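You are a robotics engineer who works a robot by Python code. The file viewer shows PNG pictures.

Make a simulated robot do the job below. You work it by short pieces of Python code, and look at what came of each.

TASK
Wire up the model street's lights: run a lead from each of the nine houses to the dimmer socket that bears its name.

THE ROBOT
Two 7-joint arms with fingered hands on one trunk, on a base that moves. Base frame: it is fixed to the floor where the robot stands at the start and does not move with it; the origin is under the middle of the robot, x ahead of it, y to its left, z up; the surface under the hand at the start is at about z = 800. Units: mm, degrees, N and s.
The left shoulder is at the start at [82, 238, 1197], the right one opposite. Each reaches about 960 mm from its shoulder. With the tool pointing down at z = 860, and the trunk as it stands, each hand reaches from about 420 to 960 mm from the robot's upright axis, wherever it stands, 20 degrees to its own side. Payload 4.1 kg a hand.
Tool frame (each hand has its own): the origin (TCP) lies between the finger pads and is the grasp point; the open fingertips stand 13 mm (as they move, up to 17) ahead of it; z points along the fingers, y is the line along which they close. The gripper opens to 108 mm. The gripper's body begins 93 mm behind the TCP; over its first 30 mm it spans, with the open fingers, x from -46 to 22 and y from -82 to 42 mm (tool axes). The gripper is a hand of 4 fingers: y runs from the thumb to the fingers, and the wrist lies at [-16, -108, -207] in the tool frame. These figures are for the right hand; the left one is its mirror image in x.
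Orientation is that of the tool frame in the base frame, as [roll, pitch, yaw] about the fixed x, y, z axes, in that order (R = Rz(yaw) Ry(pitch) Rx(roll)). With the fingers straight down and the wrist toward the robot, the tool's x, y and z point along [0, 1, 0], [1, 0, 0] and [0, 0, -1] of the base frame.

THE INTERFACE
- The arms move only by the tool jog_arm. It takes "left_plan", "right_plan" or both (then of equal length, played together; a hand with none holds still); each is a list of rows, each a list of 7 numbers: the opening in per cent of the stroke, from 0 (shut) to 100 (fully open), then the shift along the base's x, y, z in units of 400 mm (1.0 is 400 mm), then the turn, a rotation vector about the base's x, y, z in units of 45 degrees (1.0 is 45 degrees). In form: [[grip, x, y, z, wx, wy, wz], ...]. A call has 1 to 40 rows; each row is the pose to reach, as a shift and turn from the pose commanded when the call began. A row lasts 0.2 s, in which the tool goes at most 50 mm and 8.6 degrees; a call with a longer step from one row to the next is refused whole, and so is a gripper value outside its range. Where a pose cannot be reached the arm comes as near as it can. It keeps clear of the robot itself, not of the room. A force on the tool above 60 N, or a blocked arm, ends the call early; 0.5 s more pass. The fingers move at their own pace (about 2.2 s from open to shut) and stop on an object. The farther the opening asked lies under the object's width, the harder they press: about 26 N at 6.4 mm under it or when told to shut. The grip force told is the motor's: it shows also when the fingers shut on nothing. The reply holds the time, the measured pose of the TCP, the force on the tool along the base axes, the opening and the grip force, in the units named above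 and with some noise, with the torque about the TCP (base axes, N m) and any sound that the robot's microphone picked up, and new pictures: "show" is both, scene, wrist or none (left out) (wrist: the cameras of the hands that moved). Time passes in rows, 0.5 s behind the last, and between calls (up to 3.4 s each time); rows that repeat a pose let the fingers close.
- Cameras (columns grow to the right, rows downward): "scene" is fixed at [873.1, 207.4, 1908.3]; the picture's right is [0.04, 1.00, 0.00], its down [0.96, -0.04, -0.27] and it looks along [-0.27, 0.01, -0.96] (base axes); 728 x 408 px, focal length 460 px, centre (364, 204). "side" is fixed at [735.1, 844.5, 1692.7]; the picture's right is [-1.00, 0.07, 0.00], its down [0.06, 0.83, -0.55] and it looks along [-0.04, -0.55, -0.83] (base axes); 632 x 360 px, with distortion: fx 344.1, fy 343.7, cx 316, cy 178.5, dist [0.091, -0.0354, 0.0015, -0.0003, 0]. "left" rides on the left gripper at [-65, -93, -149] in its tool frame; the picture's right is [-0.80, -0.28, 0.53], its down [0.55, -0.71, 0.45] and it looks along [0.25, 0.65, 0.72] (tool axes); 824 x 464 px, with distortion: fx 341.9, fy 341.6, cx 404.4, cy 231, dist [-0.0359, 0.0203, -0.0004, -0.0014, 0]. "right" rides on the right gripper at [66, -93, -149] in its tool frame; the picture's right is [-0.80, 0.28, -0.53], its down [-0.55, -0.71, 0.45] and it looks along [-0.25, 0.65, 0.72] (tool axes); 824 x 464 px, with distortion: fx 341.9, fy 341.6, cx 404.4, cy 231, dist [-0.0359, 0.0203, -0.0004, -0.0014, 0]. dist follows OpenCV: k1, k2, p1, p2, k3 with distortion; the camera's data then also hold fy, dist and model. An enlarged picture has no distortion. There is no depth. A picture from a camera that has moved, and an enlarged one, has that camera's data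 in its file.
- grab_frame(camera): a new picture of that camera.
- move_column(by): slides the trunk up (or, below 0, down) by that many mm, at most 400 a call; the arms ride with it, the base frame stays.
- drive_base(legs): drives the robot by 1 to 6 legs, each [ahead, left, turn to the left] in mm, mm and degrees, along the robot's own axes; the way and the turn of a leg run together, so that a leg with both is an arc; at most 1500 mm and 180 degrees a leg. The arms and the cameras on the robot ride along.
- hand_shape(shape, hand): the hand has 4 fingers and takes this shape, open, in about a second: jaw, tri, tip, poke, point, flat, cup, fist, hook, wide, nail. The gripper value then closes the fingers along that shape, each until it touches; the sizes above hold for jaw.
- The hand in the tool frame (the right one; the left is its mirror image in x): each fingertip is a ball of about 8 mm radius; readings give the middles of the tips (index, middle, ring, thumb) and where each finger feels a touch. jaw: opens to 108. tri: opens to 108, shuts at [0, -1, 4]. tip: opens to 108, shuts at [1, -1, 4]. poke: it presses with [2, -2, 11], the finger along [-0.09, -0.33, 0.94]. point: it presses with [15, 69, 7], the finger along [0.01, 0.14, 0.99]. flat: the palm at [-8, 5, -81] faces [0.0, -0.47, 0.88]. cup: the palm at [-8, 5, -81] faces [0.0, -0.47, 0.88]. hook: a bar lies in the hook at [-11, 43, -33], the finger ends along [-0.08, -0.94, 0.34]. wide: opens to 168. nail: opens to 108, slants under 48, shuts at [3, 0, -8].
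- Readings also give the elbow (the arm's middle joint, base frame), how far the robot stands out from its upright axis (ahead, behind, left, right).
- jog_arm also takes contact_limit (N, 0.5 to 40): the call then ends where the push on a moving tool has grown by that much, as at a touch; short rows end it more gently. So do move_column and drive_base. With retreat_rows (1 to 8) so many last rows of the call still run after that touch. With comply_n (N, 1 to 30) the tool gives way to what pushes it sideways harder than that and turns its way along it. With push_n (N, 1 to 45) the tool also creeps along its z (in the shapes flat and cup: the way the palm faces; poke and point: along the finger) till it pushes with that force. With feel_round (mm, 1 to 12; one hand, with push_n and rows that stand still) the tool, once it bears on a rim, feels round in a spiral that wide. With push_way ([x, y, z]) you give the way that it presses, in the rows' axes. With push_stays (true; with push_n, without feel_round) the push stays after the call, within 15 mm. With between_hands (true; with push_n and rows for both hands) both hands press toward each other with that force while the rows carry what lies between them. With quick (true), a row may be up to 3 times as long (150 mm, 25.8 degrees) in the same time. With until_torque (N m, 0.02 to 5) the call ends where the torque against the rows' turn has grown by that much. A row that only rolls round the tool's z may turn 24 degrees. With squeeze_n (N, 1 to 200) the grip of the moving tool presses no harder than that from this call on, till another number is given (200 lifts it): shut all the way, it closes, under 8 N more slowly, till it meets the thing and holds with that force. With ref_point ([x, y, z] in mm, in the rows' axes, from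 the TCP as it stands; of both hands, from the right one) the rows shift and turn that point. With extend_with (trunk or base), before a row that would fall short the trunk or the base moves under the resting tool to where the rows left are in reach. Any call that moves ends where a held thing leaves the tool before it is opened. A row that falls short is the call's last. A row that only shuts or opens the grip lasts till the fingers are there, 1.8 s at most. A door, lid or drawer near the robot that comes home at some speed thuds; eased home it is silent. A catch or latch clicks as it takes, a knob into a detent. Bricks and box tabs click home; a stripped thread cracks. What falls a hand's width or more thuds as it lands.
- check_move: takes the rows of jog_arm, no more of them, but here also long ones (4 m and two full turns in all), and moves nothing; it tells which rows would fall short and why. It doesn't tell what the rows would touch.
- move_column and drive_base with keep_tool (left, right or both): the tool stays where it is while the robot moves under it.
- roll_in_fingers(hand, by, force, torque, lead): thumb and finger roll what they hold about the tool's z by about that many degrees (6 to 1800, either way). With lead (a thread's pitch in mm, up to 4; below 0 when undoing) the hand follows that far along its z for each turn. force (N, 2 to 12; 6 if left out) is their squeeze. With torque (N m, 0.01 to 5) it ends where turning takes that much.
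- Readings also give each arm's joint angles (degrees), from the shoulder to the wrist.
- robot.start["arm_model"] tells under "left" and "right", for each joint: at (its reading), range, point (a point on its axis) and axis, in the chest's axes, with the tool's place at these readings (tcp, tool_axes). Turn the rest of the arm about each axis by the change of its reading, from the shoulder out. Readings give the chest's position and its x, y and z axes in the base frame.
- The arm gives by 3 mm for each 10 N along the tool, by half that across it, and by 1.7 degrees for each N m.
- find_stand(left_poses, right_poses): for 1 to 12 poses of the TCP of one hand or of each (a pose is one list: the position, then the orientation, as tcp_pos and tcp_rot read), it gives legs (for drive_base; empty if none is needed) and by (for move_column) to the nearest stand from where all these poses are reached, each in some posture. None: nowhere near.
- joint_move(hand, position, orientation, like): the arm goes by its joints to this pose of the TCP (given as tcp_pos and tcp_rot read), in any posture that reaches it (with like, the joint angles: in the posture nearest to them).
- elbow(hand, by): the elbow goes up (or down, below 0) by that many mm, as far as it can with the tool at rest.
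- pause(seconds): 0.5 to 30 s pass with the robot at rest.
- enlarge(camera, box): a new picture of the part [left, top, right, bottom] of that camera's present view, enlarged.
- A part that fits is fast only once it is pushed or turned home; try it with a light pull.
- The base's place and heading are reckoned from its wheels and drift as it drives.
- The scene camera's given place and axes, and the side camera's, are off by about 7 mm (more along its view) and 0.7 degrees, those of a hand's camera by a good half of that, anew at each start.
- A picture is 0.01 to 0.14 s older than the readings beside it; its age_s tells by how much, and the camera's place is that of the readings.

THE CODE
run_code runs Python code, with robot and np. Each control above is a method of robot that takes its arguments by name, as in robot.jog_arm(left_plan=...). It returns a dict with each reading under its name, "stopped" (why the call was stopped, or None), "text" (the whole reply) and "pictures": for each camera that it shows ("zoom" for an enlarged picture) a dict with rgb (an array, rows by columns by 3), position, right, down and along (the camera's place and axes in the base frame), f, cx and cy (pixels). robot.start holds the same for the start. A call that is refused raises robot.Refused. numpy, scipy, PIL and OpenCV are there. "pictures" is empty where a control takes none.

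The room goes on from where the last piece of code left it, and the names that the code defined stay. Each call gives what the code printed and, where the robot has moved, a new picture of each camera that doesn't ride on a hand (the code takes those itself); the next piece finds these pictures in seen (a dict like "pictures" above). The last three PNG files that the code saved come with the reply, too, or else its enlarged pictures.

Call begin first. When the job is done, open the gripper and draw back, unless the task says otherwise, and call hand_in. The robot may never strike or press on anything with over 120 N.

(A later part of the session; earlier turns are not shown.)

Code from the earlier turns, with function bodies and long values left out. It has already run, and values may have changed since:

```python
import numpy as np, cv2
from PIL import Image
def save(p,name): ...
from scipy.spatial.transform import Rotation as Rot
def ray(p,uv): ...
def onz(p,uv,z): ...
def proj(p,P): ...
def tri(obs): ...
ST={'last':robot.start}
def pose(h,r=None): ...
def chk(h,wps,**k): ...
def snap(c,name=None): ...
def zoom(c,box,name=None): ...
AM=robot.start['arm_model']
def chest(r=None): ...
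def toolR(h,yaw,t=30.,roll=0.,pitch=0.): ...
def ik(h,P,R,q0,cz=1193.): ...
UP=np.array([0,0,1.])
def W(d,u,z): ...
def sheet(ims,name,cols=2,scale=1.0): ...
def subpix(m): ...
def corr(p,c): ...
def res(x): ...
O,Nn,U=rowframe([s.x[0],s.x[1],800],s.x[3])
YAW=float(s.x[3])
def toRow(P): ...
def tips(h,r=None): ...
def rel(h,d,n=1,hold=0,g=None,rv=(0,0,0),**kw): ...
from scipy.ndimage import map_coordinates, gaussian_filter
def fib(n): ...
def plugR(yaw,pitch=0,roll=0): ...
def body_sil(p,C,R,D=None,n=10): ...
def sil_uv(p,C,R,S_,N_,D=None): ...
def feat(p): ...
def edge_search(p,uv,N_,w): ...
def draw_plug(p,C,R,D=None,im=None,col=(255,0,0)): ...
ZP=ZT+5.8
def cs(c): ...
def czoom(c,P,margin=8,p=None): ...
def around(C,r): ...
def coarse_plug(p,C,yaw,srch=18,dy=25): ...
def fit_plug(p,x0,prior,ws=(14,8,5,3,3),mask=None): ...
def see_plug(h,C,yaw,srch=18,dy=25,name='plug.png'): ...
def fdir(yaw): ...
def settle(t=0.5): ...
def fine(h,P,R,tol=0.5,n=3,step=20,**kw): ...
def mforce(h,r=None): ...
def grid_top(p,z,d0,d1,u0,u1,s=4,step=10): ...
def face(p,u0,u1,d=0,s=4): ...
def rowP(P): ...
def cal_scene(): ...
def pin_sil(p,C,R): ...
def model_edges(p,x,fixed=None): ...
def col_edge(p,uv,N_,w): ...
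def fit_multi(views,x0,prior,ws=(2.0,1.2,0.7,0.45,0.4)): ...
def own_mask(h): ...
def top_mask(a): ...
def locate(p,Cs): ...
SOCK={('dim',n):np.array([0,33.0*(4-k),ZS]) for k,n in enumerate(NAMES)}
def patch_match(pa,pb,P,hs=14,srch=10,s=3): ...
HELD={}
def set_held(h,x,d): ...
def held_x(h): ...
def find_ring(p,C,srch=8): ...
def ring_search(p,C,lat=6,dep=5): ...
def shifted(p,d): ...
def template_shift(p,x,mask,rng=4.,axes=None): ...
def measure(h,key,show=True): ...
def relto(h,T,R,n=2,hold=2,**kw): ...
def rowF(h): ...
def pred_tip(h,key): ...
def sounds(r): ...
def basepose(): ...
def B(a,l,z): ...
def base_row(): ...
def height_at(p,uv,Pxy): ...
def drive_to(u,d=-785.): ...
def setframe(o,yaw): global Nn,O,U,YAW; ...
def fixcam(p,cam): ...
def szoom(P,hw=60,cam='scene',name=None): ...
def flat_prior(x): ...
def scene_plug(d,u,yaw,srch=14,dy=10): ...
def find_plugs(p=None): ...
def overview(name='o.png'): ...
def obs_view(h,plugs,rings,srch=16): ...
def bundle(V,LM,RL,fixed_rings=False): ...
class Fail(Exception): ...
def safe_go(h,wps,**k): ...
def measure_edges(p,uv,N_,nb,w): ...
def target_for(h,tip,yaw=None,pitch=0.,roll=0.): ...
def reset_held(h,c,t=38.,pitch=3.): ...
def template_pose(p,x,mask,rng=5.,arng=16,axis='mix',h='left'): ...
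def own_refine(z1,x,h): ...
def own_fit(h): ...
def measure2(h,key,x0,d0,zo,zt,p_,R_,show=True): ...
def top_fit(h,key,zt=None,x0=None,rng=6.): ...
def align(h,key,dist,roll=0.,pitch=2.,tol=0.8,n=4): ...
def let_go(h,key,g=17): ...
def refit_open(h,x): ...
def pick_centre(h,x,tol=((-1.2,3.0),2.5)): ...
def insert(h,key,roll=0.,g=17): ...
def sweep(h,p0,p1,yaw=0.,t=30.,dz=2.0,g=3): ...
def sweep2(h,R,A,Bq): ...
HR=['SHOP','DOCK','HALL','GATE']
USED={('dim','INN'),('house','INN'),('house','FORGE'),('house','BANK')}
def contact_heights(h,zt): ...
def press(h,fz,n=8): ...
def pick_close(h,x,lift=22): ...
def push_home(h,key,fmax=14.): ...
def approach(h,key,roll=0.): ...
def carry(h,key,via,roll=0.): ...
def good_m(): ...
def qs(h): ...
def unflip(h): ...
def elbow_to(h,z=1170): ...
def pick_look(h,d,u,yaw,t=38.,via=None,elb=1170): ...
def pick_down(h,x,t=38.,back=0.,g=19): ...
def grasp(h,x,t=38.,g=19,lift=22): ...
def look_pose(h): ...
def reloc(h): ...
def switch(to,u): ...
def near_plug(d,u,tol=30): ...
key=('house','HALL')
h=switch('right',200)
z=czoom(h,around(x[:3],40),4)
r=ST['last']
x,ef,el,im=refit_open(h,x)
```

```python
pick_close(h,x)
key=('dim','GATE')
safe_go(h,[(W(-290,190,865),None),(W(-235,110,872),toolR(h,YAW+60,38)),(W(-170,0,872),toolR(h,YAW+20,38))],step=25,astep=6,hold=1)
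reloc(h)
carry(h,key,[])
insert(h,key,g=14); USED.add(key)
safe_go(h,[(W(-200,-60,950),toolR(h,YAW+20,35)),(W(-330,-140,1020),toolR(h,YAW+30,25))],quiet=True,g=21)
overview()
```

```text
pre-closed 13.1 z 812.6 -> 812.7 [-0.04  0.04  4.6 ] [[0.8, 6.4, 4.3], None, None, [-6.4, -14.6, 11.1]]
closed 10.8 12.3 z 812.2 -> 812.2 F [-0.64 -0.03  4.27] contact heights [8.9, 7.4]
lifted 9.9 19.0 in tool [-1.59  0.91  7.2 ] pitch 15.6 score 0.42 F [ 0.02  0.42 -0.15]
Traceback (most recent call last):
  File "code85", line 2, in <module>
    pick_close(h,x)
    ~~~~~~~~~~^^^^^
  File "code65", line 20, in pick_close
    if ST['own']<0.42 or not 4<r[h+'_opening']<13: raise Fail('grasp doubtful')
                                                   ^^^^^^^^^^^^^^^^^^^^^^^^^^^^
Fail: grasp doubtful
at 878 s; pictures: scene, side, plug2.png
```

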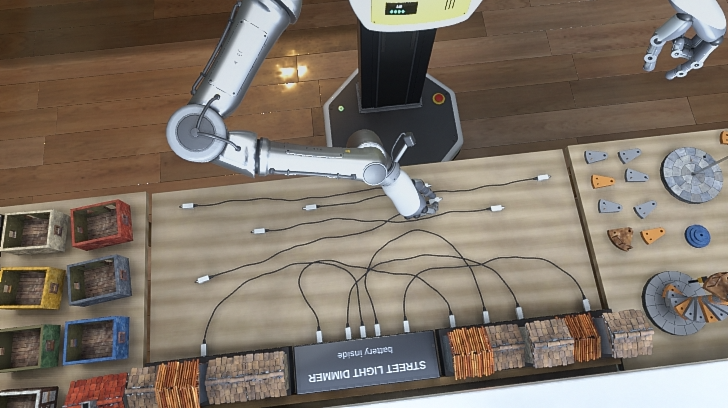

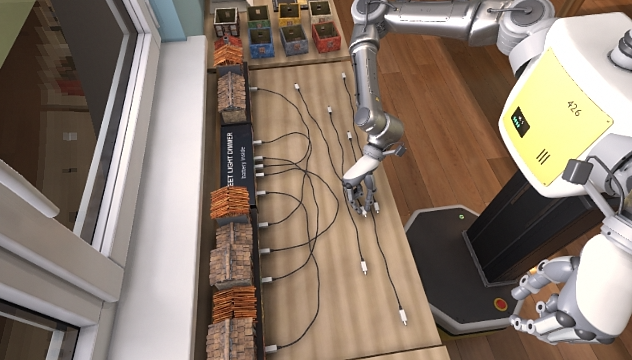

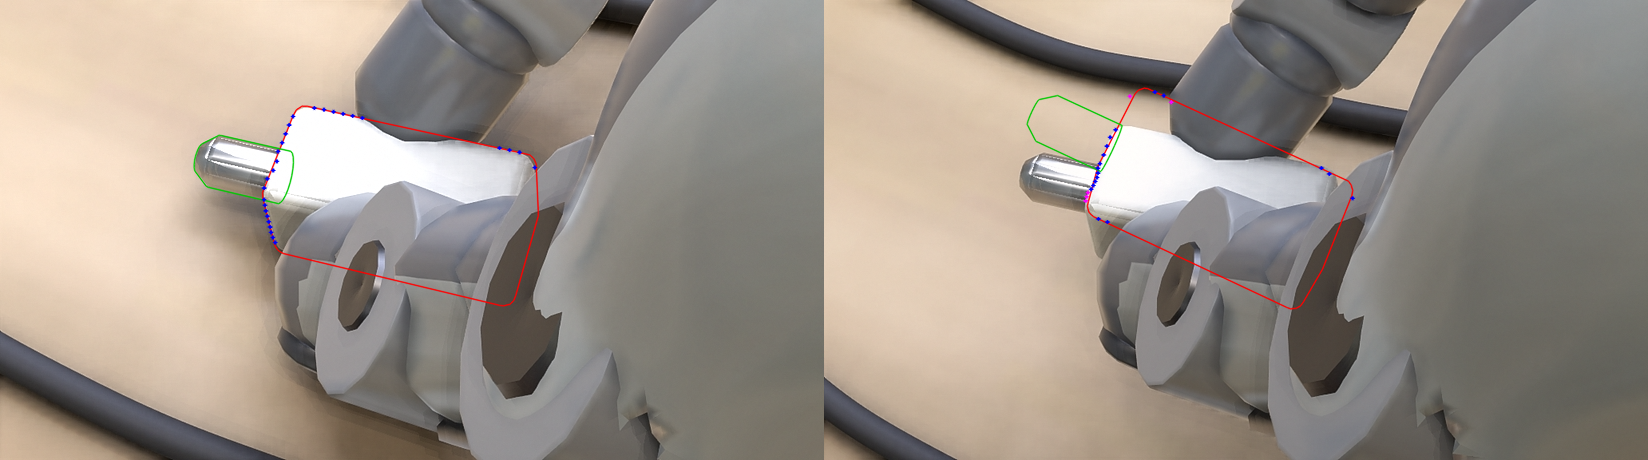

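```python
def template_pose(p,x,mask,rng=5.,arng=16,axis='mix',h='left'):
    k=p['f']/((x[:3]-p['position'])@p['along']); best=None
    im=np.asarray(p['rgb']).astype(float); sg_=max(1.,0.15*k)
    wh=gaussian_filter(im[...,2]-0.6*np.abs(im[...,0]-im[...,2]),sg_)
    neu=gaussian_filter(np.exp(-(np.clip((im[...,0]-im[...,2])/(im[...,0]+20),0,None)/0.13)**2),sg_)
    c=proj(p,x[:3]+UP*5)[0]; r_=int(7*k); pat=wh[max(0,int(c[1])-r_):int(c[1])+r_,max(0,int(c[0])-r_):int(c[0])+r_]
    wh=wh/np.percentile(pat,90)
    ss=np.arange(-rng,rng+.01,.25)*k; A,B_=np.meshgrid(ss,ss)
    for a in np.arange(-arng,arng+.1,2.):
        y=x.copy()
        if axis=='yaw': y[3]+=a
        else: y[3]+=a*0.6*(1 if h=='left' else -1); y[4]+=a*0.8
        uv,N_,fx=model_edges(p,y); nb=len(fx[0]); keep=np.array([mask(a_) for a_ in fx[0]]); uv=uv[:nb][keep]; N_=N_[:nb][keep]
        def samp(F,o): return map_coordinates(F,[uv[:,1,None,None]+N_[:,1,None,None]*o*k+B_,uv[:,0,None,None]+N_[:,0,None,None]*o*k+A],order=1,mode='nearest')
        e=np.tanh((samp(wh,-0.5)-samp(wh,0.5))*5); e=np.where(e>0,e*(0.25+0.75*samp(neu,-0.8)),e)
        sc=e.mean(0)
        R=plugR(*y[3:6]); sg=1 if h=='left' else -1
        Q=proj(p,y[:3]+np.array([[a_,b_*sg,5.85] for a_ in(-9,-5,0,5,8,10.5) for b_ in(0,2.)]+[[a_,4.2*sg,5.85] for a_ in(8,9.5,11)]).dot(R.T))
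        sc=sc+1.0*np.clip(map_coordinates(wh*(0.5+0.5*neu),[Q[:,1,None,None]+B_,Q[:,0,None,None]+A],order=1,mode='nearest'),0,0.9).mean(0)-0.87
        j,i=np.unravel_index(sc.argmax(),sc.shape)
        if best is None or sc.max()>best[0]: best=(sc.max(),y,np.array([A[j,i],B_[j,i]]))
    s1,y,sh=best; m=proj(p,y[:3])[0]+sh; v=ray(p,m)[0]; w=y[:3]-p['position']; y[:3]=p['position']+v*(w@v)
    return y,s1
reset_held(h,[-2.,-1.2,8.5],pitch=2)
xh,im=own_fit(h); print(HELD[h][0],xh[3]-YAW,xh[4:],ST['own']); Image.fromarray(im).save('plug.png')
```

```text
[-2.41 -0.84  8.14] 100.22497361491044 [2.06 1.28] 0.4415856719886043
at 879 s; pictures: scene, side, plug.png
```

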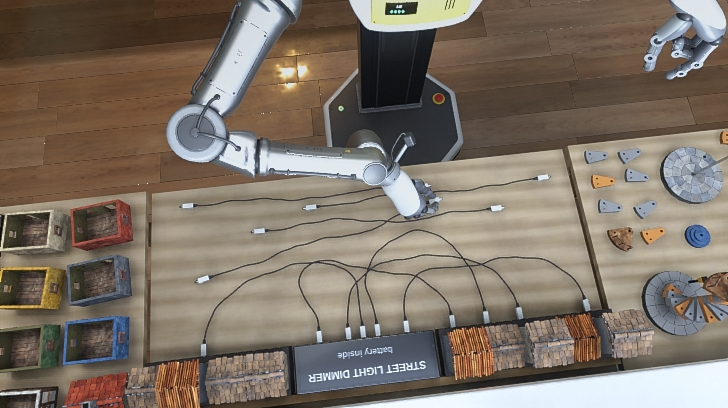

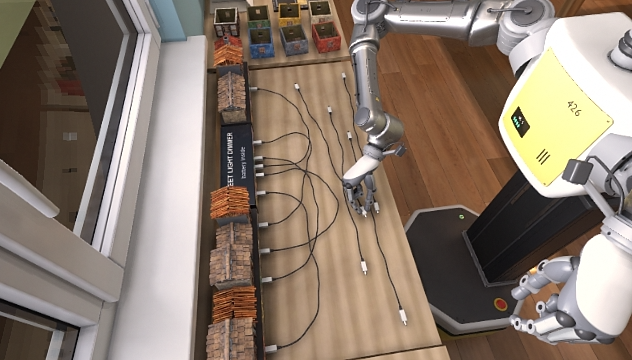

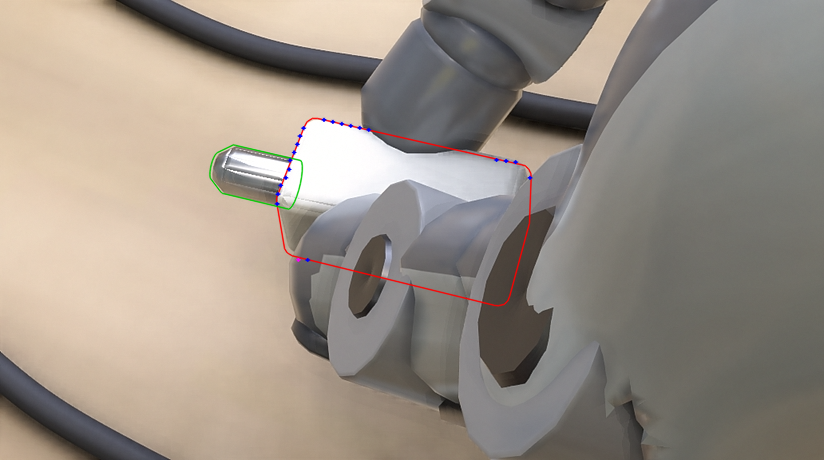

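```python
import inspect
def good_m(): 
    x,z2,zt,sr,s1,s2,rs=ST['m']; return sr>0.75 and s1>0.3 and s2>0.3 and rs<2.0
def carry(h,key,via,roll=0.):
    C=rowP(SOCK[key]); T,R=target_for(h,C-Nn*25+UP*3,pitch=2,roll=roll)
    wp=list(via)+[(T-Nn*35+UP*18,R)]
    t=chk(h,wp+[(T+Nn*40,R)],step=25,astep=6)
    if not t.startswith('every'): raise Fail(t)
    safe_go(h,wp,step=25,astep=6,hold=1,quiet=True)
    xh,im=own_fit(h); print('carried; in tool',HELD[h][0],'yaw %.1f pitch %.1f'%(xh[3]-YAW,xh[4]),'score %.2f'%ST['own'],ST['last'][h+'_opening'],ST['last'][h+'_finger_force'],ST['last'][h+'_joint angles'])
    if ST['own']<0.3 or ST['last'][h+'_opening']<3: Image.fromarray(im).save('m.png'); raise Fail('lost sight of the plug')
    approach(h,key,roll)
r=rel(h,[0,0,0],hold=2,squeeze_n=14); print(r[h+'_opening'],r[h+'_finger_force'])
key=('dim','GATE')
safe_go(h,[(W(-290,190,865),None),(W(-235,110,872),toolR(h,YAW+60,38)),(W(-170,0,872),toolR(h,YAW+20,38))],step=25,astep=6,hold=1)
reloc(h)
carry(h,key,[])
r=rel(h,[0,0,0],hold=2,squeeze_n=19); print(r[h+'_opening'],r[h+'_finger_force'])
insert(h,key,g=14); USED.add(key)
safe_go(h,[(W(-200,-60,950),toolR(h,YAW+20,35)),(W(-330,-140,1020),toolR(h,YAW+30,25))],quiet=True,g=21)
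overview()
```

```text
9.9 13.7
[884s] right pos [709.5 176.5 873.1] rot [179.8 -38.   21.9] F [0. 1. 0.] open 9.6 gf 14.3 stopped: None
reloc ['plug', 'ring', 'ring', 'ring', 'ring', 'ring', 'ring'] shift d,u 0.3 -0.6 yaw 0.05
carried; in tool [-1.48 -2.22  9.4 ] yaw -0.3 pitch 1.0 score 0.80 9.6 13.8 [70.8, 47.1, -81.6, 91.8, -144.8, 95.5, -11.9]
tip-socket (d,u,z) [-26.33   0.95   2.65] yaw 0.3 pitch 2.3 roll -3.5 | ring 0.96 own 0.77 top 0.84 res 0.7 shift [ 0.95 -0.56  1.12] in tool [-2.62 -3.04  8.74]
9.7 19.0
tip-socket (d,u,z) [-9.75  1.42  0.34] yaw 2.9 pitch 2.4 roll -4.3 | ring 0.92 own 0.78 top 0.91 res 0.7 shift [0.09 0.93 0.18] in tool [-1.72 -1.44  7.67]
tip-socket (d,u,z) [-11.47  -1.76  -0.17] yaw -2.0 pitch 2.5 roll -4.2 | ring 0.94 own 0.71 top 0.92 res 0.8 shift [ 1.24 -0.11 -1.37] in tool [-2.33 -1.68  7.3 ]
tip-socket (d,u,z) [-11.51   0.39   0.04] yaw -1.9 pitch 2.2 roll -4.1 | ring 0.93 own 0.74 top 0.92 res 0.3 shift [ 0.07 -0.39 -1.55] in tool [-1.24 -2.22  7.77]
2 [-0.42 -0.22 -0.86] F [ 0.05 -0.24 -0.13]  9.6 19.5 [] 
3 [ 0.4   0.35 -0.56] F [-0.2  -0.16 -0.11]  9.6 19.4 [] 
4 [ 2.01  0.49 -0.46] F [-1.99  0.82 -0.05]  9.4 18.9 [] 
5 [ 3.33 -1.26 -1.2 ] F [-3.45  0.37  0.44]  9.4 19.0 [] 
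6 [ 3.07 -0.23 -0.41] F [-4.18  0.    0.36] depth 3.8 u 0.4 yaw -2.6 9.4 18.6 [] 
7 [5.2  0.67 0.67] F [-6.85  0.1   1.37] depth 4.5 u 0.6 yaw -1.9 9.5 18.8 [] 
8 [ 6.21  0.93 -1.73] F [-9.42 -0.49  1.94] depth 5.2 u 0.3 yaw -1.9 9.1 24.6 [] 
9 [ 9.01  0.93 -0.73] F [-9.8  -0.23  2.8 ] depth 7.5 u 0.4 yaw -1.2 9.2 24.9 [] 
10 [ 7.8   0.68 -1.93] F [-9.39 -0.49  3.38] depth 8.2 u 0.5 yaw -1.2 9.2 24.5 ['heard: snap'] 
pull [ 3.78 -0.52  1.81] depth 9.0 []
open 14.9 [ 0.61 -0.33  0.69] None
seated depth 9.0 u 0.2 yaw -1.8
at 925 s; pictures: scene, side, pre.png, m.png, o.png
```

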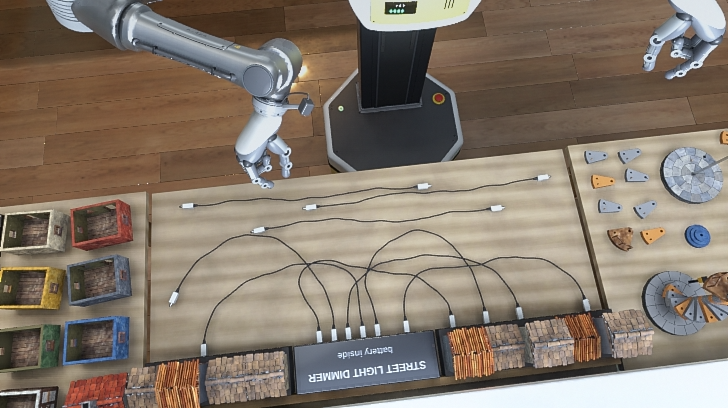

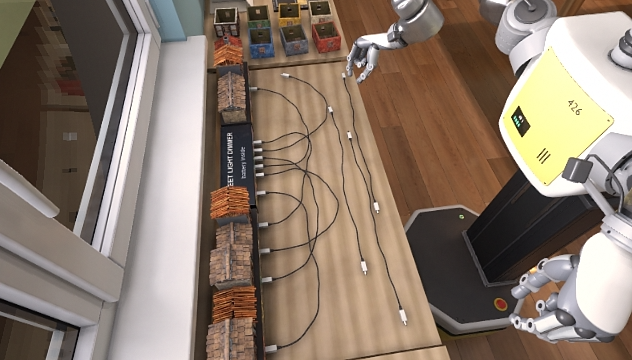

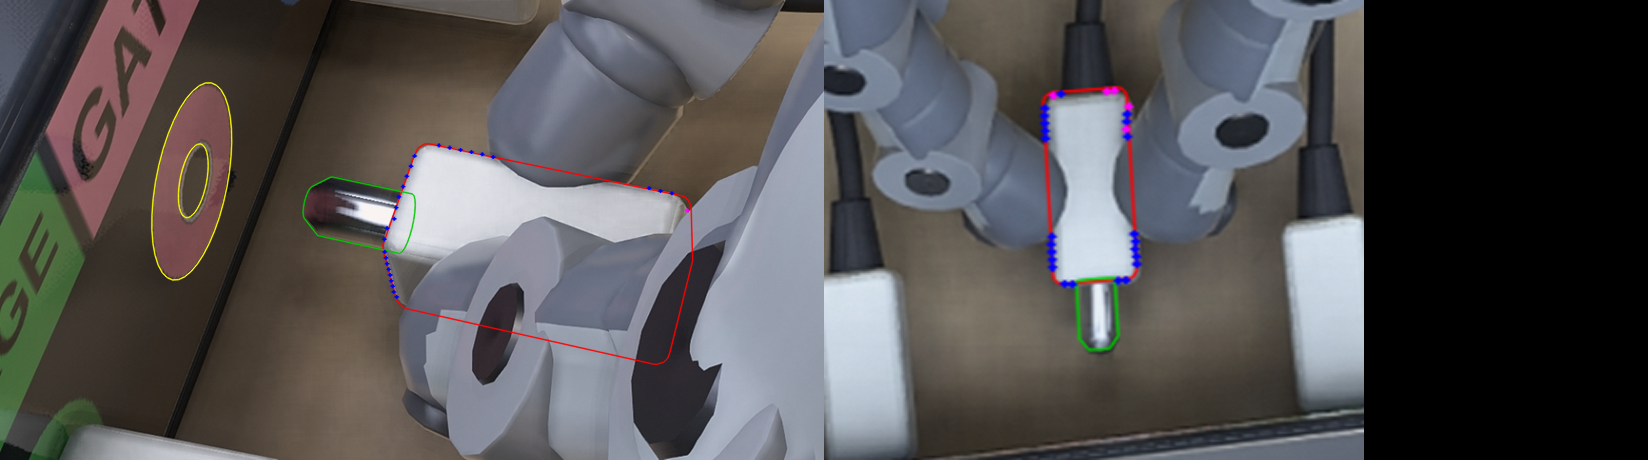

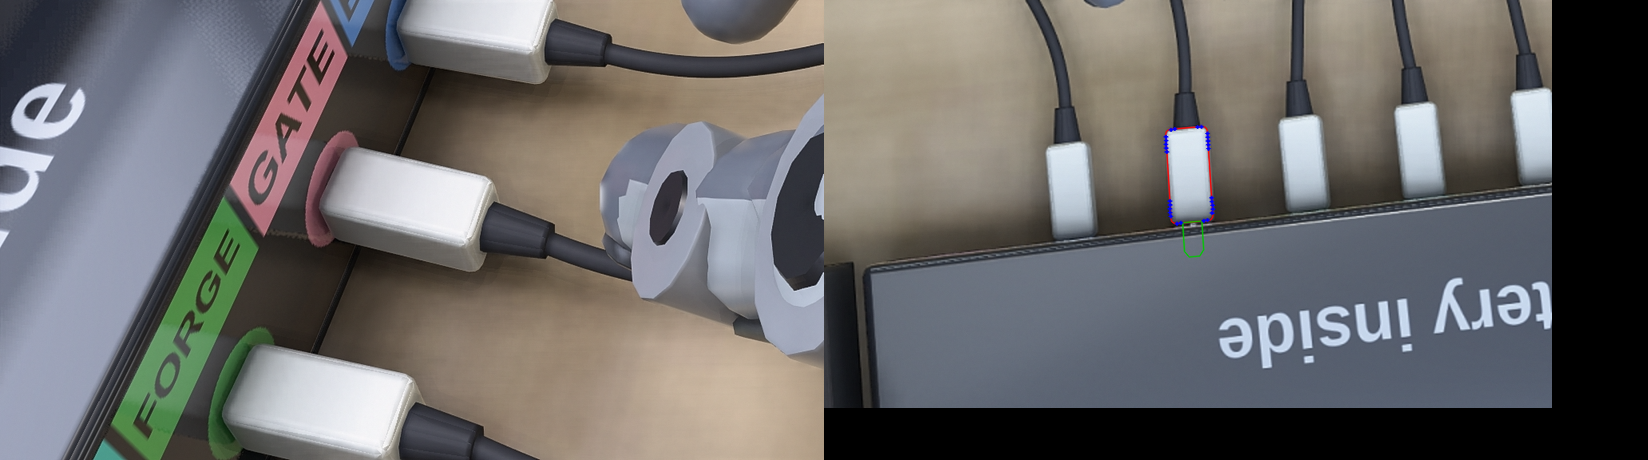

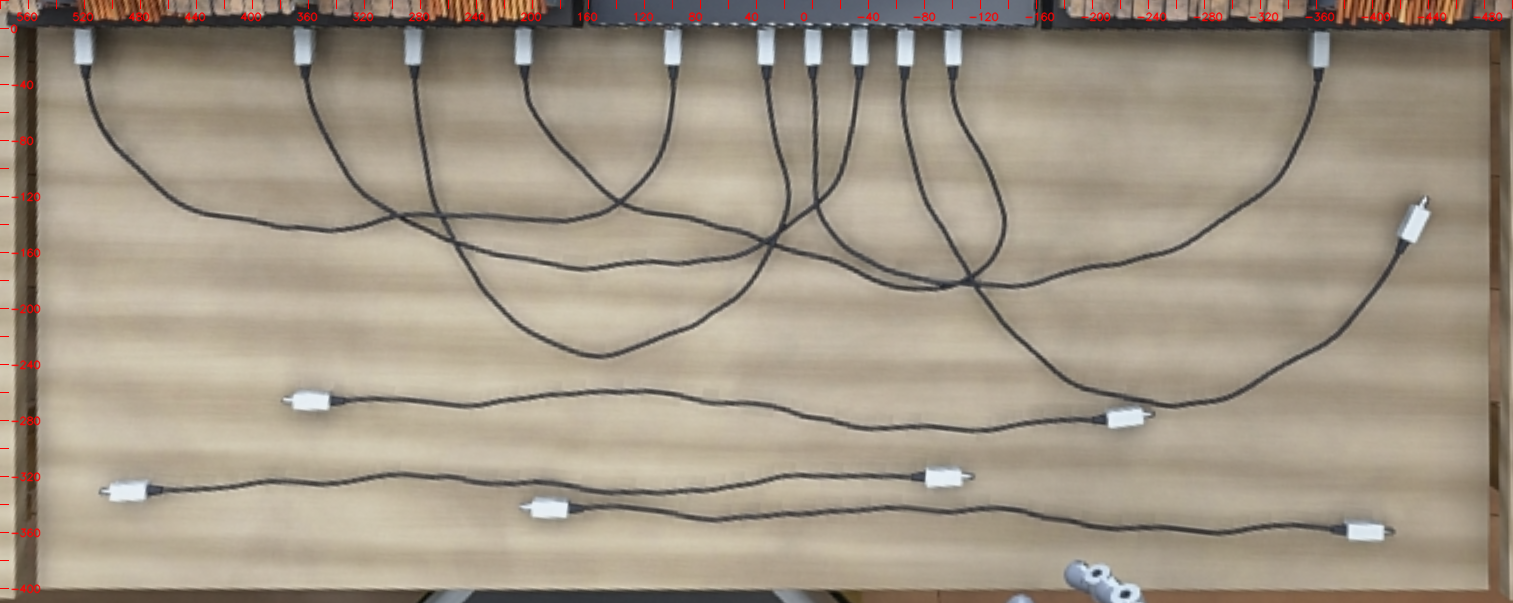

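```python
h=switch('left',-620)
pl_=cs('left'); save(pl_,'left.png')
zs_=szoom(W(-120,-560,850),75); save(zs_,'zs.png')
zd_=szoom(W(-120,-560,850),60,'side'); save(zd_,'zd.png')
```

```text
base (array([-788.45, -614.72]), -0.21414537947682133) None
reloc ['plug', 'ring', 'ring', 'ring', 'ring'] shift d,u -1.3 -12.6 yaw 0.06
at 935 s; pictures: scene, side, left.png, zs.png, zd.png
```

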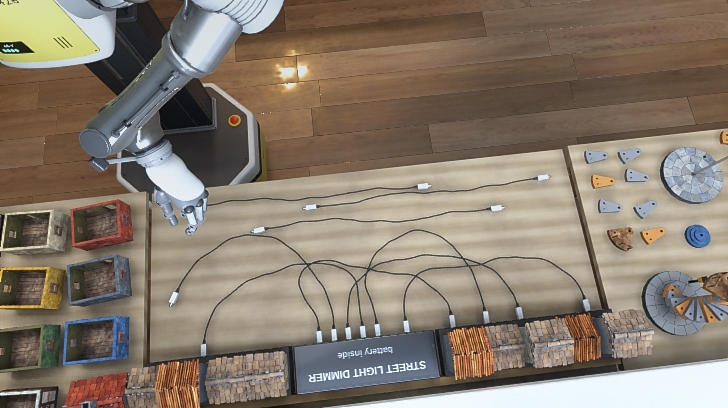

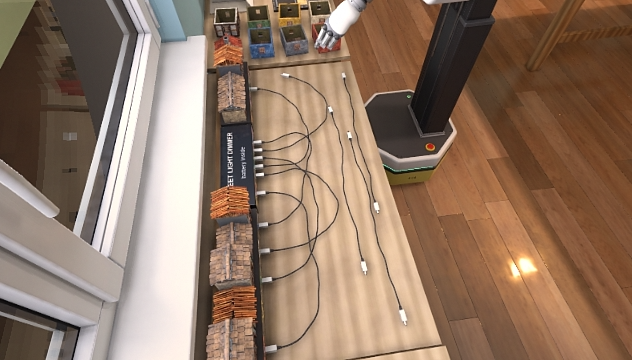

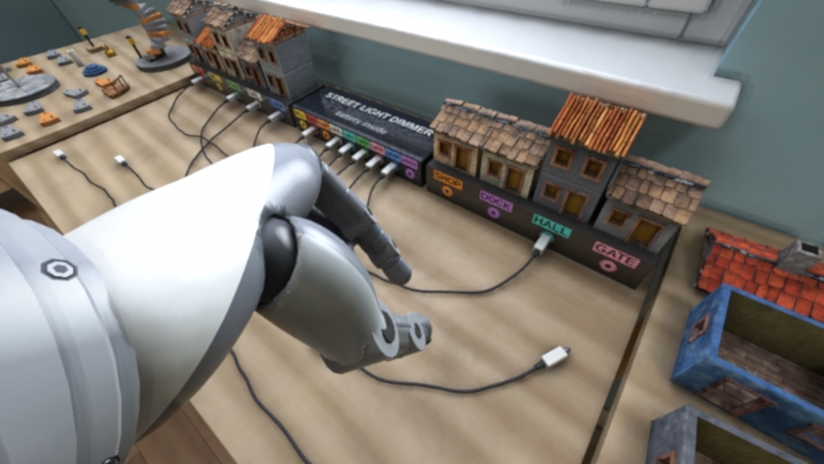

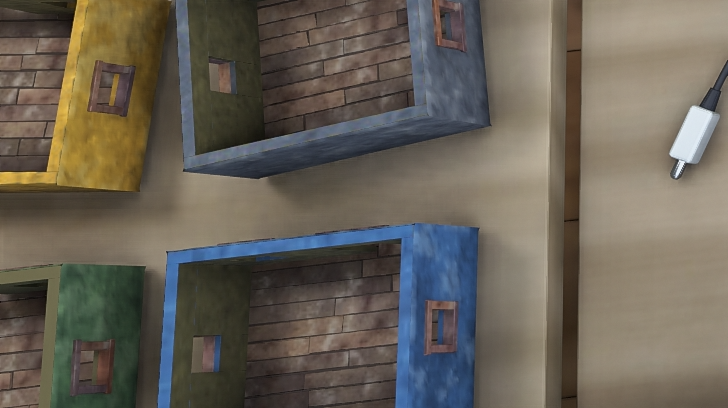

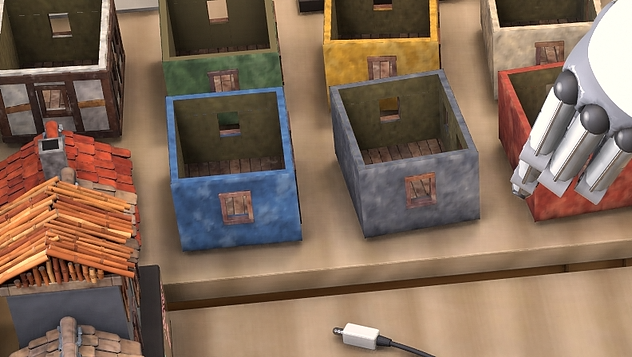

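```python
for a,b in [((414,224),(296,170)),((478,228),(302,240)),((427,117),(351,166))]:
    X,e=tri([(zs_,a),(zd_,b)]); print(toRow(X),e)
top=tri([(zs_,(414,224)),(zd_,(296,170))])[0][2]
assert top<875
def pick_close(h,x,lift=22):
    r=rel(h,[0,0,0],g=13,hold=3,squeeze_n=12); z0=pose(h)[0][2]; press(h,3.0)
    r=ST['last']; print('pre-closed',r[h+'_opening'],'z',z0,'->',pose(h)[0][2],rowF(h),r.get(h+'_touch'))
    r=rel(h,[0,0,0],g=0,hold=4,squeeze_n=12); z0=pose(h)[0][2]; press(h,2.0,3); r=ST['last']
    print('closed',r[h+'_opening'],r[h+'_finger_force'],'z',z0,'->',pose(h)[0][2],'F',rowF(h))
    xg=x.copy(); zo=czoom(h,around(xg[:3],26),4); xg,s1=template_pose(zo,xg,own_mask(h),5.,10,'yaw',h); xg[:3]=onz(zo,proj(zo,xg[:3])[0],ZP)[0]
    xg,im0=fit_multi([(zo,own_mask(h),1)],xg,lambda y:np.r_[(y[2]-ZP)/.2,y[4]/.5,y[5]/2],ws=(1.,.6,.4)); set_held(h,xg,np.zeros(3))
    r=rel(h,[0,0,8],n=3,hold=2); r=rel(h,[0,0,0],hold=2,squeeze_n=19 if r[h+'_finger_force']<8 else 14); r=rel(h,[0,0,lift-8],n=3,hold=2)
    xh,im1=own_fit(h); r=ST['last']; print('lifted',r[h+'_opening'],r[h+'_finger_force'],'in tool',HELD[h][0],'pitch %.1f'%xh[4],'score %.2f'%ST['own'],'F',rowF(h))
    sheet([im0[0],im1],'plug2.png')
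    if ST['own']<0.3 or not 4<r[h+'_opening']<13 or abs(xh[4])>10: raise Fail('grasp doubtful')
a=near_plug(-137,-428)
x=pick_look(h,a[0],a[1],a[2]); grasp(h,x)
key=('house','GATE')
carry(h,key,[(W(-125,-425,855),toolR(h,YAW-15,38,10))],roll=12)
zoom('side',[215,10,345,110],'zd.png')
```

```text
[-105.39 -520.5   883.61] [1.0722434041493756, 1.0722434041496456]
[-104.92 -521.71  823.72] [0.09828477904055666, 0.09828477904057298]
[-147.89 -513.1   888.58] [1.995722897546118, 1.9957228975460022]
Traceback (most recent call last):
  File "code89", line 5, in <module>
    assert top<875
           ^^^^^^^
AssertionError
at 935 s; pictures: none, as the robot has not moved
```

```python
def housing(h,q=None,L=80.,Rr=38.):
    q=qs(h) if q is None else q; c,CA=chest(); m=AM[h]; T=np.eye(4)
    for i in range(5):
        a=np.array(m['axis'][i]); p=np.array(m['point'][i]); R=cv2.Rodrigues(a/np.linalg.norm(a)*np.radians(q[i]-m['at'][i]))[0]
        Ti=np.eye(4);Ti[:3,:3]=R;Ti[:3,3]=p-R@p; T=T@Ti
    w=CA@(T[:3,:3]@np.array(m['point'][5])+T[:3,3])+c; ax=CA@T[:3,:3]@np.array(m['axis'][5])
    e1=np.cross(ax,UP); e1/=np.linalg.norm(e1); e2=np.cross(ax,e1); a=np.linspace(0,2*np.pi,24)
    return np.concatenate([w+ax*s_+np.outer(np.cos(a),e1)*Rr+np.outer(np.sin(a),e2)*Rr for s_ in np.linspace(-L,L,7)])
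def box_clear(P):
    r_=toRow(P); return float(np.min(np.hypot(np.clip(r_[:,1]+510,0,None),np.clip(r_[:,2]-890,0,None))))
def predict_q(h,P,R,q0=None):
    c,CA=chest(); return ik(h,CA.T@(P-c)+np.array([8,0,1193]),Rot.from_matrix(CA.T)*R,qs(h) if q0 is None else q0)[0]
Hs=housing(h); sc_=fixcam(snap('scene'),'scene'); im=np.ascontiguousarray(sc_['rgb']).copy()
for uv in proj(sc_,Hs): cv2.circle(im,(int(uv[0]),int(uv[1])),0,(255,0,0),-1)
Image.fromarray(cv2.resize(im[40:260,30:300],None,fx=3,fy=3)).save('zs.png')
a=near_plug(-137,-428)
for nm,P,R in [('pick38',W(a[0],a[1],813),toolR(h,YAW+a[2],38)),('pick32',W(a[0],a[1],813),toolR(h,YAW+a[2],32)),('ins0',W(-17,-436,826),toolR(h,YAW,38)),('ins15',W(-17,-436,826),toolR(h,YAW,36,15)),('pre15',W(-60,-436,826),toolR(h,YAW,36,15))]:
    q=predict_q(h,P,R); Hh=housing(h,q); print(nm,q.round(0),'lowest',toRow(Hh[Hh[:,2].argmin()]),'clear',round(box_clear(Hh)))
```

```text
[array([-138.83, -429.22,  -25.08])]
pick38 [  88.   40. -114.  104. -145.   77.    4.] lowest [-348.27 -444.22  888.92] clear 40
pick32 [  91.   40. -115.  102. -137.   74.   -2.] lowest [-337.91 -454.5   904.29] clear 39
ins0 [  86.   27. -104.   66. -127.   81.   -7.] lowest [-191.43 -546.06  897.4 ] clear 7
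ins15 [  86.   34. -105.   69. -118.   67.   -6.] lowest [-192.65 -509.94  928.57] clear 39
pre15 [  87.   37. -105.   80. -121.   71.    1.] lowest [-239.67 -504.06  930.25] clear 41
at 935 s; pictures: zs.png
```

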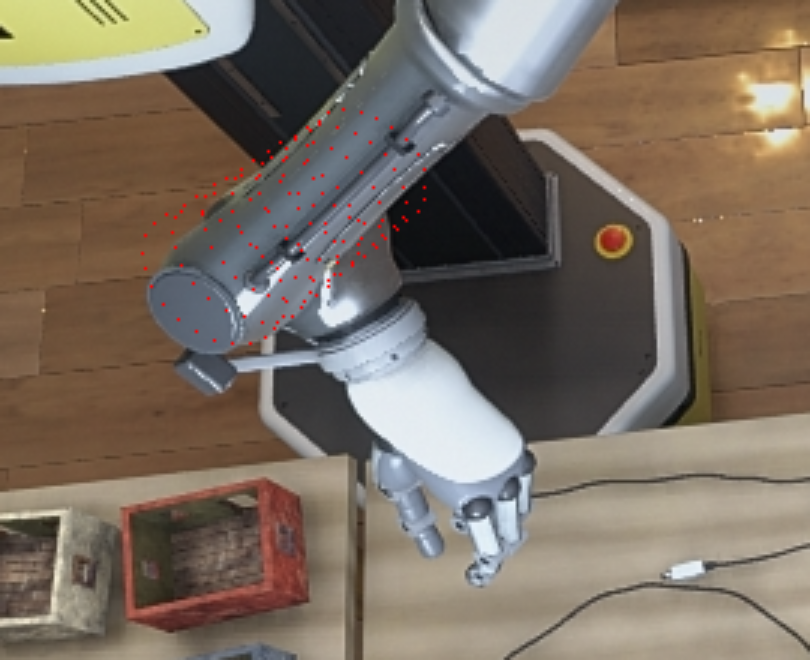

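```python
def pick_close(h,x,lift=22):
    r=rel(h,[0,0,0],g=13,hold=3,squeeze_n=12); z0=pose(h)[0][2]; press(h,3.0)
    r=ST['last']; print('pre-closed',r[h+'_opening'],'z',z0,'->',pose(h)[0][2],rowF(h),r.get(h+'_touch'))
    r=rel(h,[0,0,0],g=0,hold=4,squeeze_n=12); z0=pose(h)[0][2]; press(h,2.0,3); r=ST['last']
    print('closed',r[h+'_opening'],r[h+'_finger_force'],'z',z0,'->',pose(h)[0][2],'F',rowF(h))
    xg=x.copy(); zo=czoom(h,around(xg[:3],26),4); xg,s1=template_pose(zo,xg,own_mask(h),5.,10,'yaw',h); xg[:3]=onz(zo,proj(zo,xg[:3])[0],ZP)[0]
    xg,im0=fit_multi([(zo,own_mask(h),1)],xg,lambda y:np.r_[(y[2]-ZP)/.2,y[4]/.5,y[5]/2],ws=(1.,.6,.4)); set_held(h,xg,np.zeros(3))
    r=rel(h,[0,0,8],n=3,hold=2); r=rel(h,[0,0,0],hold=2,squeeze_n=19 if r[h+'_finger_force']<8 else 14); r=rel(h,[0,0,lift-8],n=3,hold=2)
    xh,im1=own_fit(h); r=ST['last']; print('lifted',r[h+'_opening'],r[h+'_finger_force'],'in tool',HELD[h][0],'pitch %.1f'%xh[4],'score %.2f'%ST['own'],'F',rowF(h))
    sheet([im0[0],im1],'plug2.png')
    if ST['own']<0.3 or not 4<r[h+'_opening']<13 or abs(xh[4])>10: raise Fail('grasp doubtful')
x=pick_look(h,a[0],a[1],a[2],elb=None); cl=box_clear(housing(h)-UP*28); print('clear',cl); assert cl>20
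grasp(h,x)
key=('house','GATE')
safe_go(h,[(W(-135,-428,860),toolR(h,YAW-22,38,8)),(W(-110,-432,855),toolR(h,YAW-5,37,16))],step=20,astep=5,hold=1)
cl=box_clear(housing(h)-UP*30); print('clear',cl); assert cl>20
carry(h,key,[],roll=16); print('clear',box_clear(housing(h)))
zoom('side',[215,10,345,110],'zd.png')
```

```text
[  91.6   44.8 -115.3  114.2 -144.4   79.4    7.6]
plug row [-139.16 -428.6   804.8 ] yaw-row -26.6 score 0.92 inl 0.86
clear 57.650420501346936
down: tcp z 814.1 F [ 0.44 -0.59  1.  ] err [ 0.16 -0.03] touch [[5.9, 18.4, 12.8], None, None, [6.6, -20.4, 12.1]]
plug ahead 1.1 left -2.1
pre-closed 11.3 z 813.9 -> 814.1 [ 0.15 -0.44  4.79] [[2.6, 9.5, 8.8], None, None, [5.0, -14.7, 10.1]]
closed 11.4 11.8 z 811.8 -> 811.8 F [-0.21 -1.27  3.71]
lifted 10.0 14.0 in tool [-0.94 -2.55  9.5 ] pitch -0.3 score 0.54 F [ 0.14 -0.47 -0.2 ]
[956s] left pos [ 785.9 -268.2  855.2] rot [-160.3   35.6 -170.9] F [-0.6 -0.2 -0.9] open 10.0 gf 14.0 stopped: None
clear 46.265736117695546
carried; in tool [ 1.17 -1.67  8.11] yaw 0.1 pitch 3.9 score 0.70 10.0 14.1 [88.8, 39.6, -105.3, 89.6, -123.4, 76.3, 12.8]
tip-socket (d,u,z) [-24.44   0.1   -1.13] yaw -1.6 pitch 1.3 roll -14.0 | ring 0.97 own 0.78 top 0.73 res 1.0 shift [ 0.51  0.61 -1.49] in tool [ 0.25 -0.89  8.48]
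clear 38.40830773310816
at 961 s; pictures: scene, side, plug2.png, m.png, zd.png
```

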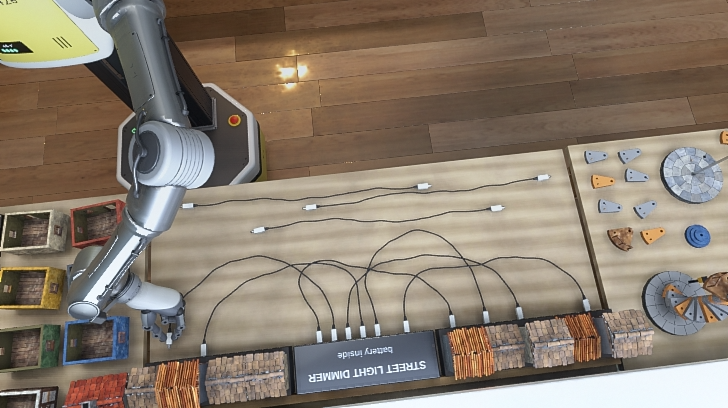

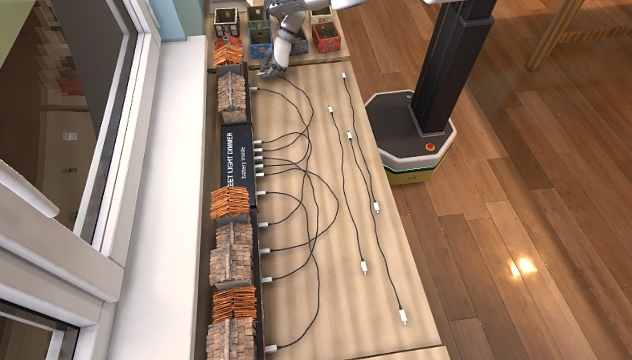

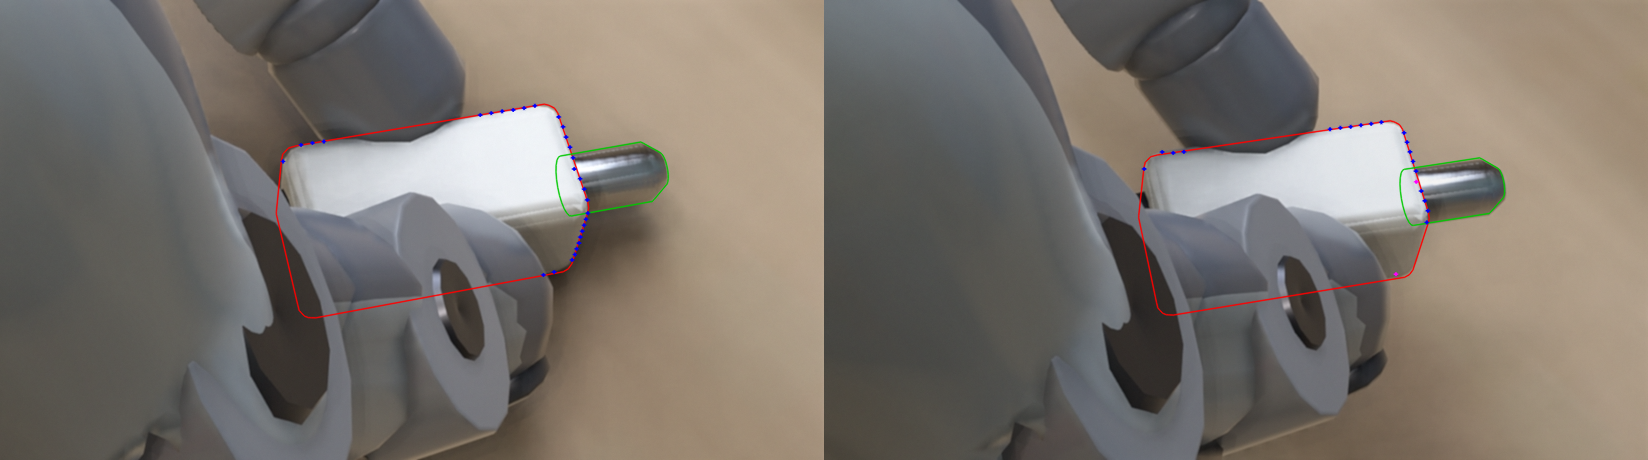

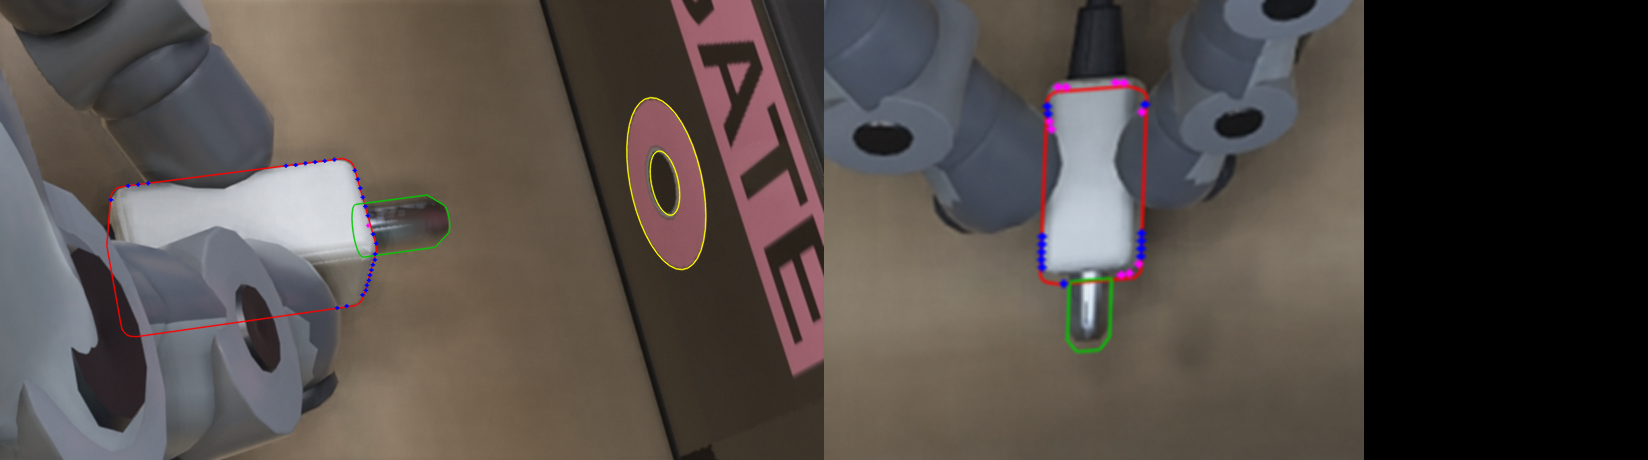

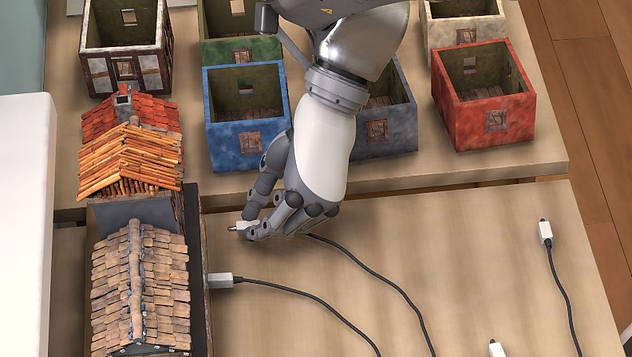

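```python
insert(h,key,roll=16); USED.add(key)
safe_go(h,[(W(-110,-420,920),None),(W(-200,-380,960),toolR(h,YAW-20,35)),(W(-330,-300,1020),toolR(h,YAW-30,25))],quiet=True,g=21)
overview()
```

```text
tip-socket (d,u,z) [-11.71  -0.14   0.34] yaw -1.6 pitch 1.6 roll -13.9 | ring 0.96 own 0.84 top 0.74 res 1.2 shift [ 0.71  0.75 -1.01] in tool [ 1.05 -1.24  8.8 ]
5 [ 2.48 -0.58 -0.16] F [-2.51  0.23  0.44]  10.0 14.0 [] 
6 [ 3.78 -0.32 -0.09] F [-3.36  0.08  0.96]  10.0 14.0 [] 
7 [ 4.29 -0.14 -0.39] F [-5.12  0.38  1.12] depth 2.1 u 0.4 yaw -2.7 10.0 13.8 [] 
8 [ 6.75 -1.23 -1.19] F [-6.84 -0.35  1.59] depth 3.1 u 0.4 yaw -3.4 10.1 13.9 [] 
9 [ 6.78 -0.58 -0.89] F [-8.92  0.23  1.7 ] depth 3.7 u 0.5 yaw -2.6 10.5 14.1 [] 
10 [ 9.07 -0.49 -1.75] F [-11.2   -0.8    3.21] depth 4.3 u 0.5 yaw -2.7 8.6 24.9 [] 
11 [ 9.05 -0.99 -1.75] F [-9.31 -1.21  3.37] depth 5.5 u 0.4 yaw -2.7 8.6 25.0 [] 
12 [ 9.07 -0.44 -2.15] F [-8.78  0.18  3.09] depth 6.9 u 0.4 yaw -1.7 8.6 25.2 ['heard: snap'] 
13 [11.16 -0.92 -1.05] F [-9.47 -0.14  3.89] depth 7.8 u 0.4 yaw -1.5 8.6 25.0 [] 
pull [ 1.32 -1.05  2.31] depth 8.0 []
open 15.7 [ 0.43 -0.26  0.73] None
seated depth 7.9 u 0.5 yaw -0.3
Traceback (most recent call last):
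  File "code92", line 3, in <module>
    safe_go(h,[(W(-110,-420,920),None),(W(-200,-380,960),toolR(h,YAW-20,35)),(W(-330,-300,1020),toolR(h,YAW-30,25))],quiet=True,g=21)
    ~~~~~~~^^^^^^^^^^^^^^^^^^^^^^^^^^^^^^^^^^^^^^^^^^^^^^^^^^^^^^^^^^^^^^^^^^^^^^^^^^^^^^^^^^^^^^^^^^^^^^^^^^^^^^^^^^^^^^^^^^^^^^^^^^
  File "code42", line 9, in safe_go
    if not t.startswith('every'): raise Fail(t)
                                  ^^^^^^^^^^^^^
Fail: left hand would fall short: row 12 (row 12: joint 4 at its end (1 is at the shoulder); short by 7.0 mm and 1.0 degrees; another posture of the arm reaches the last pose; with extend_with the robot looks for a place from which the rows are in reach)
left fingertips at the last pose, as now bent (base frame): [[571.0, -132.0, 1015.0], [534.0, -135.0, 1062.0], [514.0, -130.0, 1063.0], [555.0, -162.0, 1016.0]]
at 989 s; pictures: scene, side, pre.png, m.png
```

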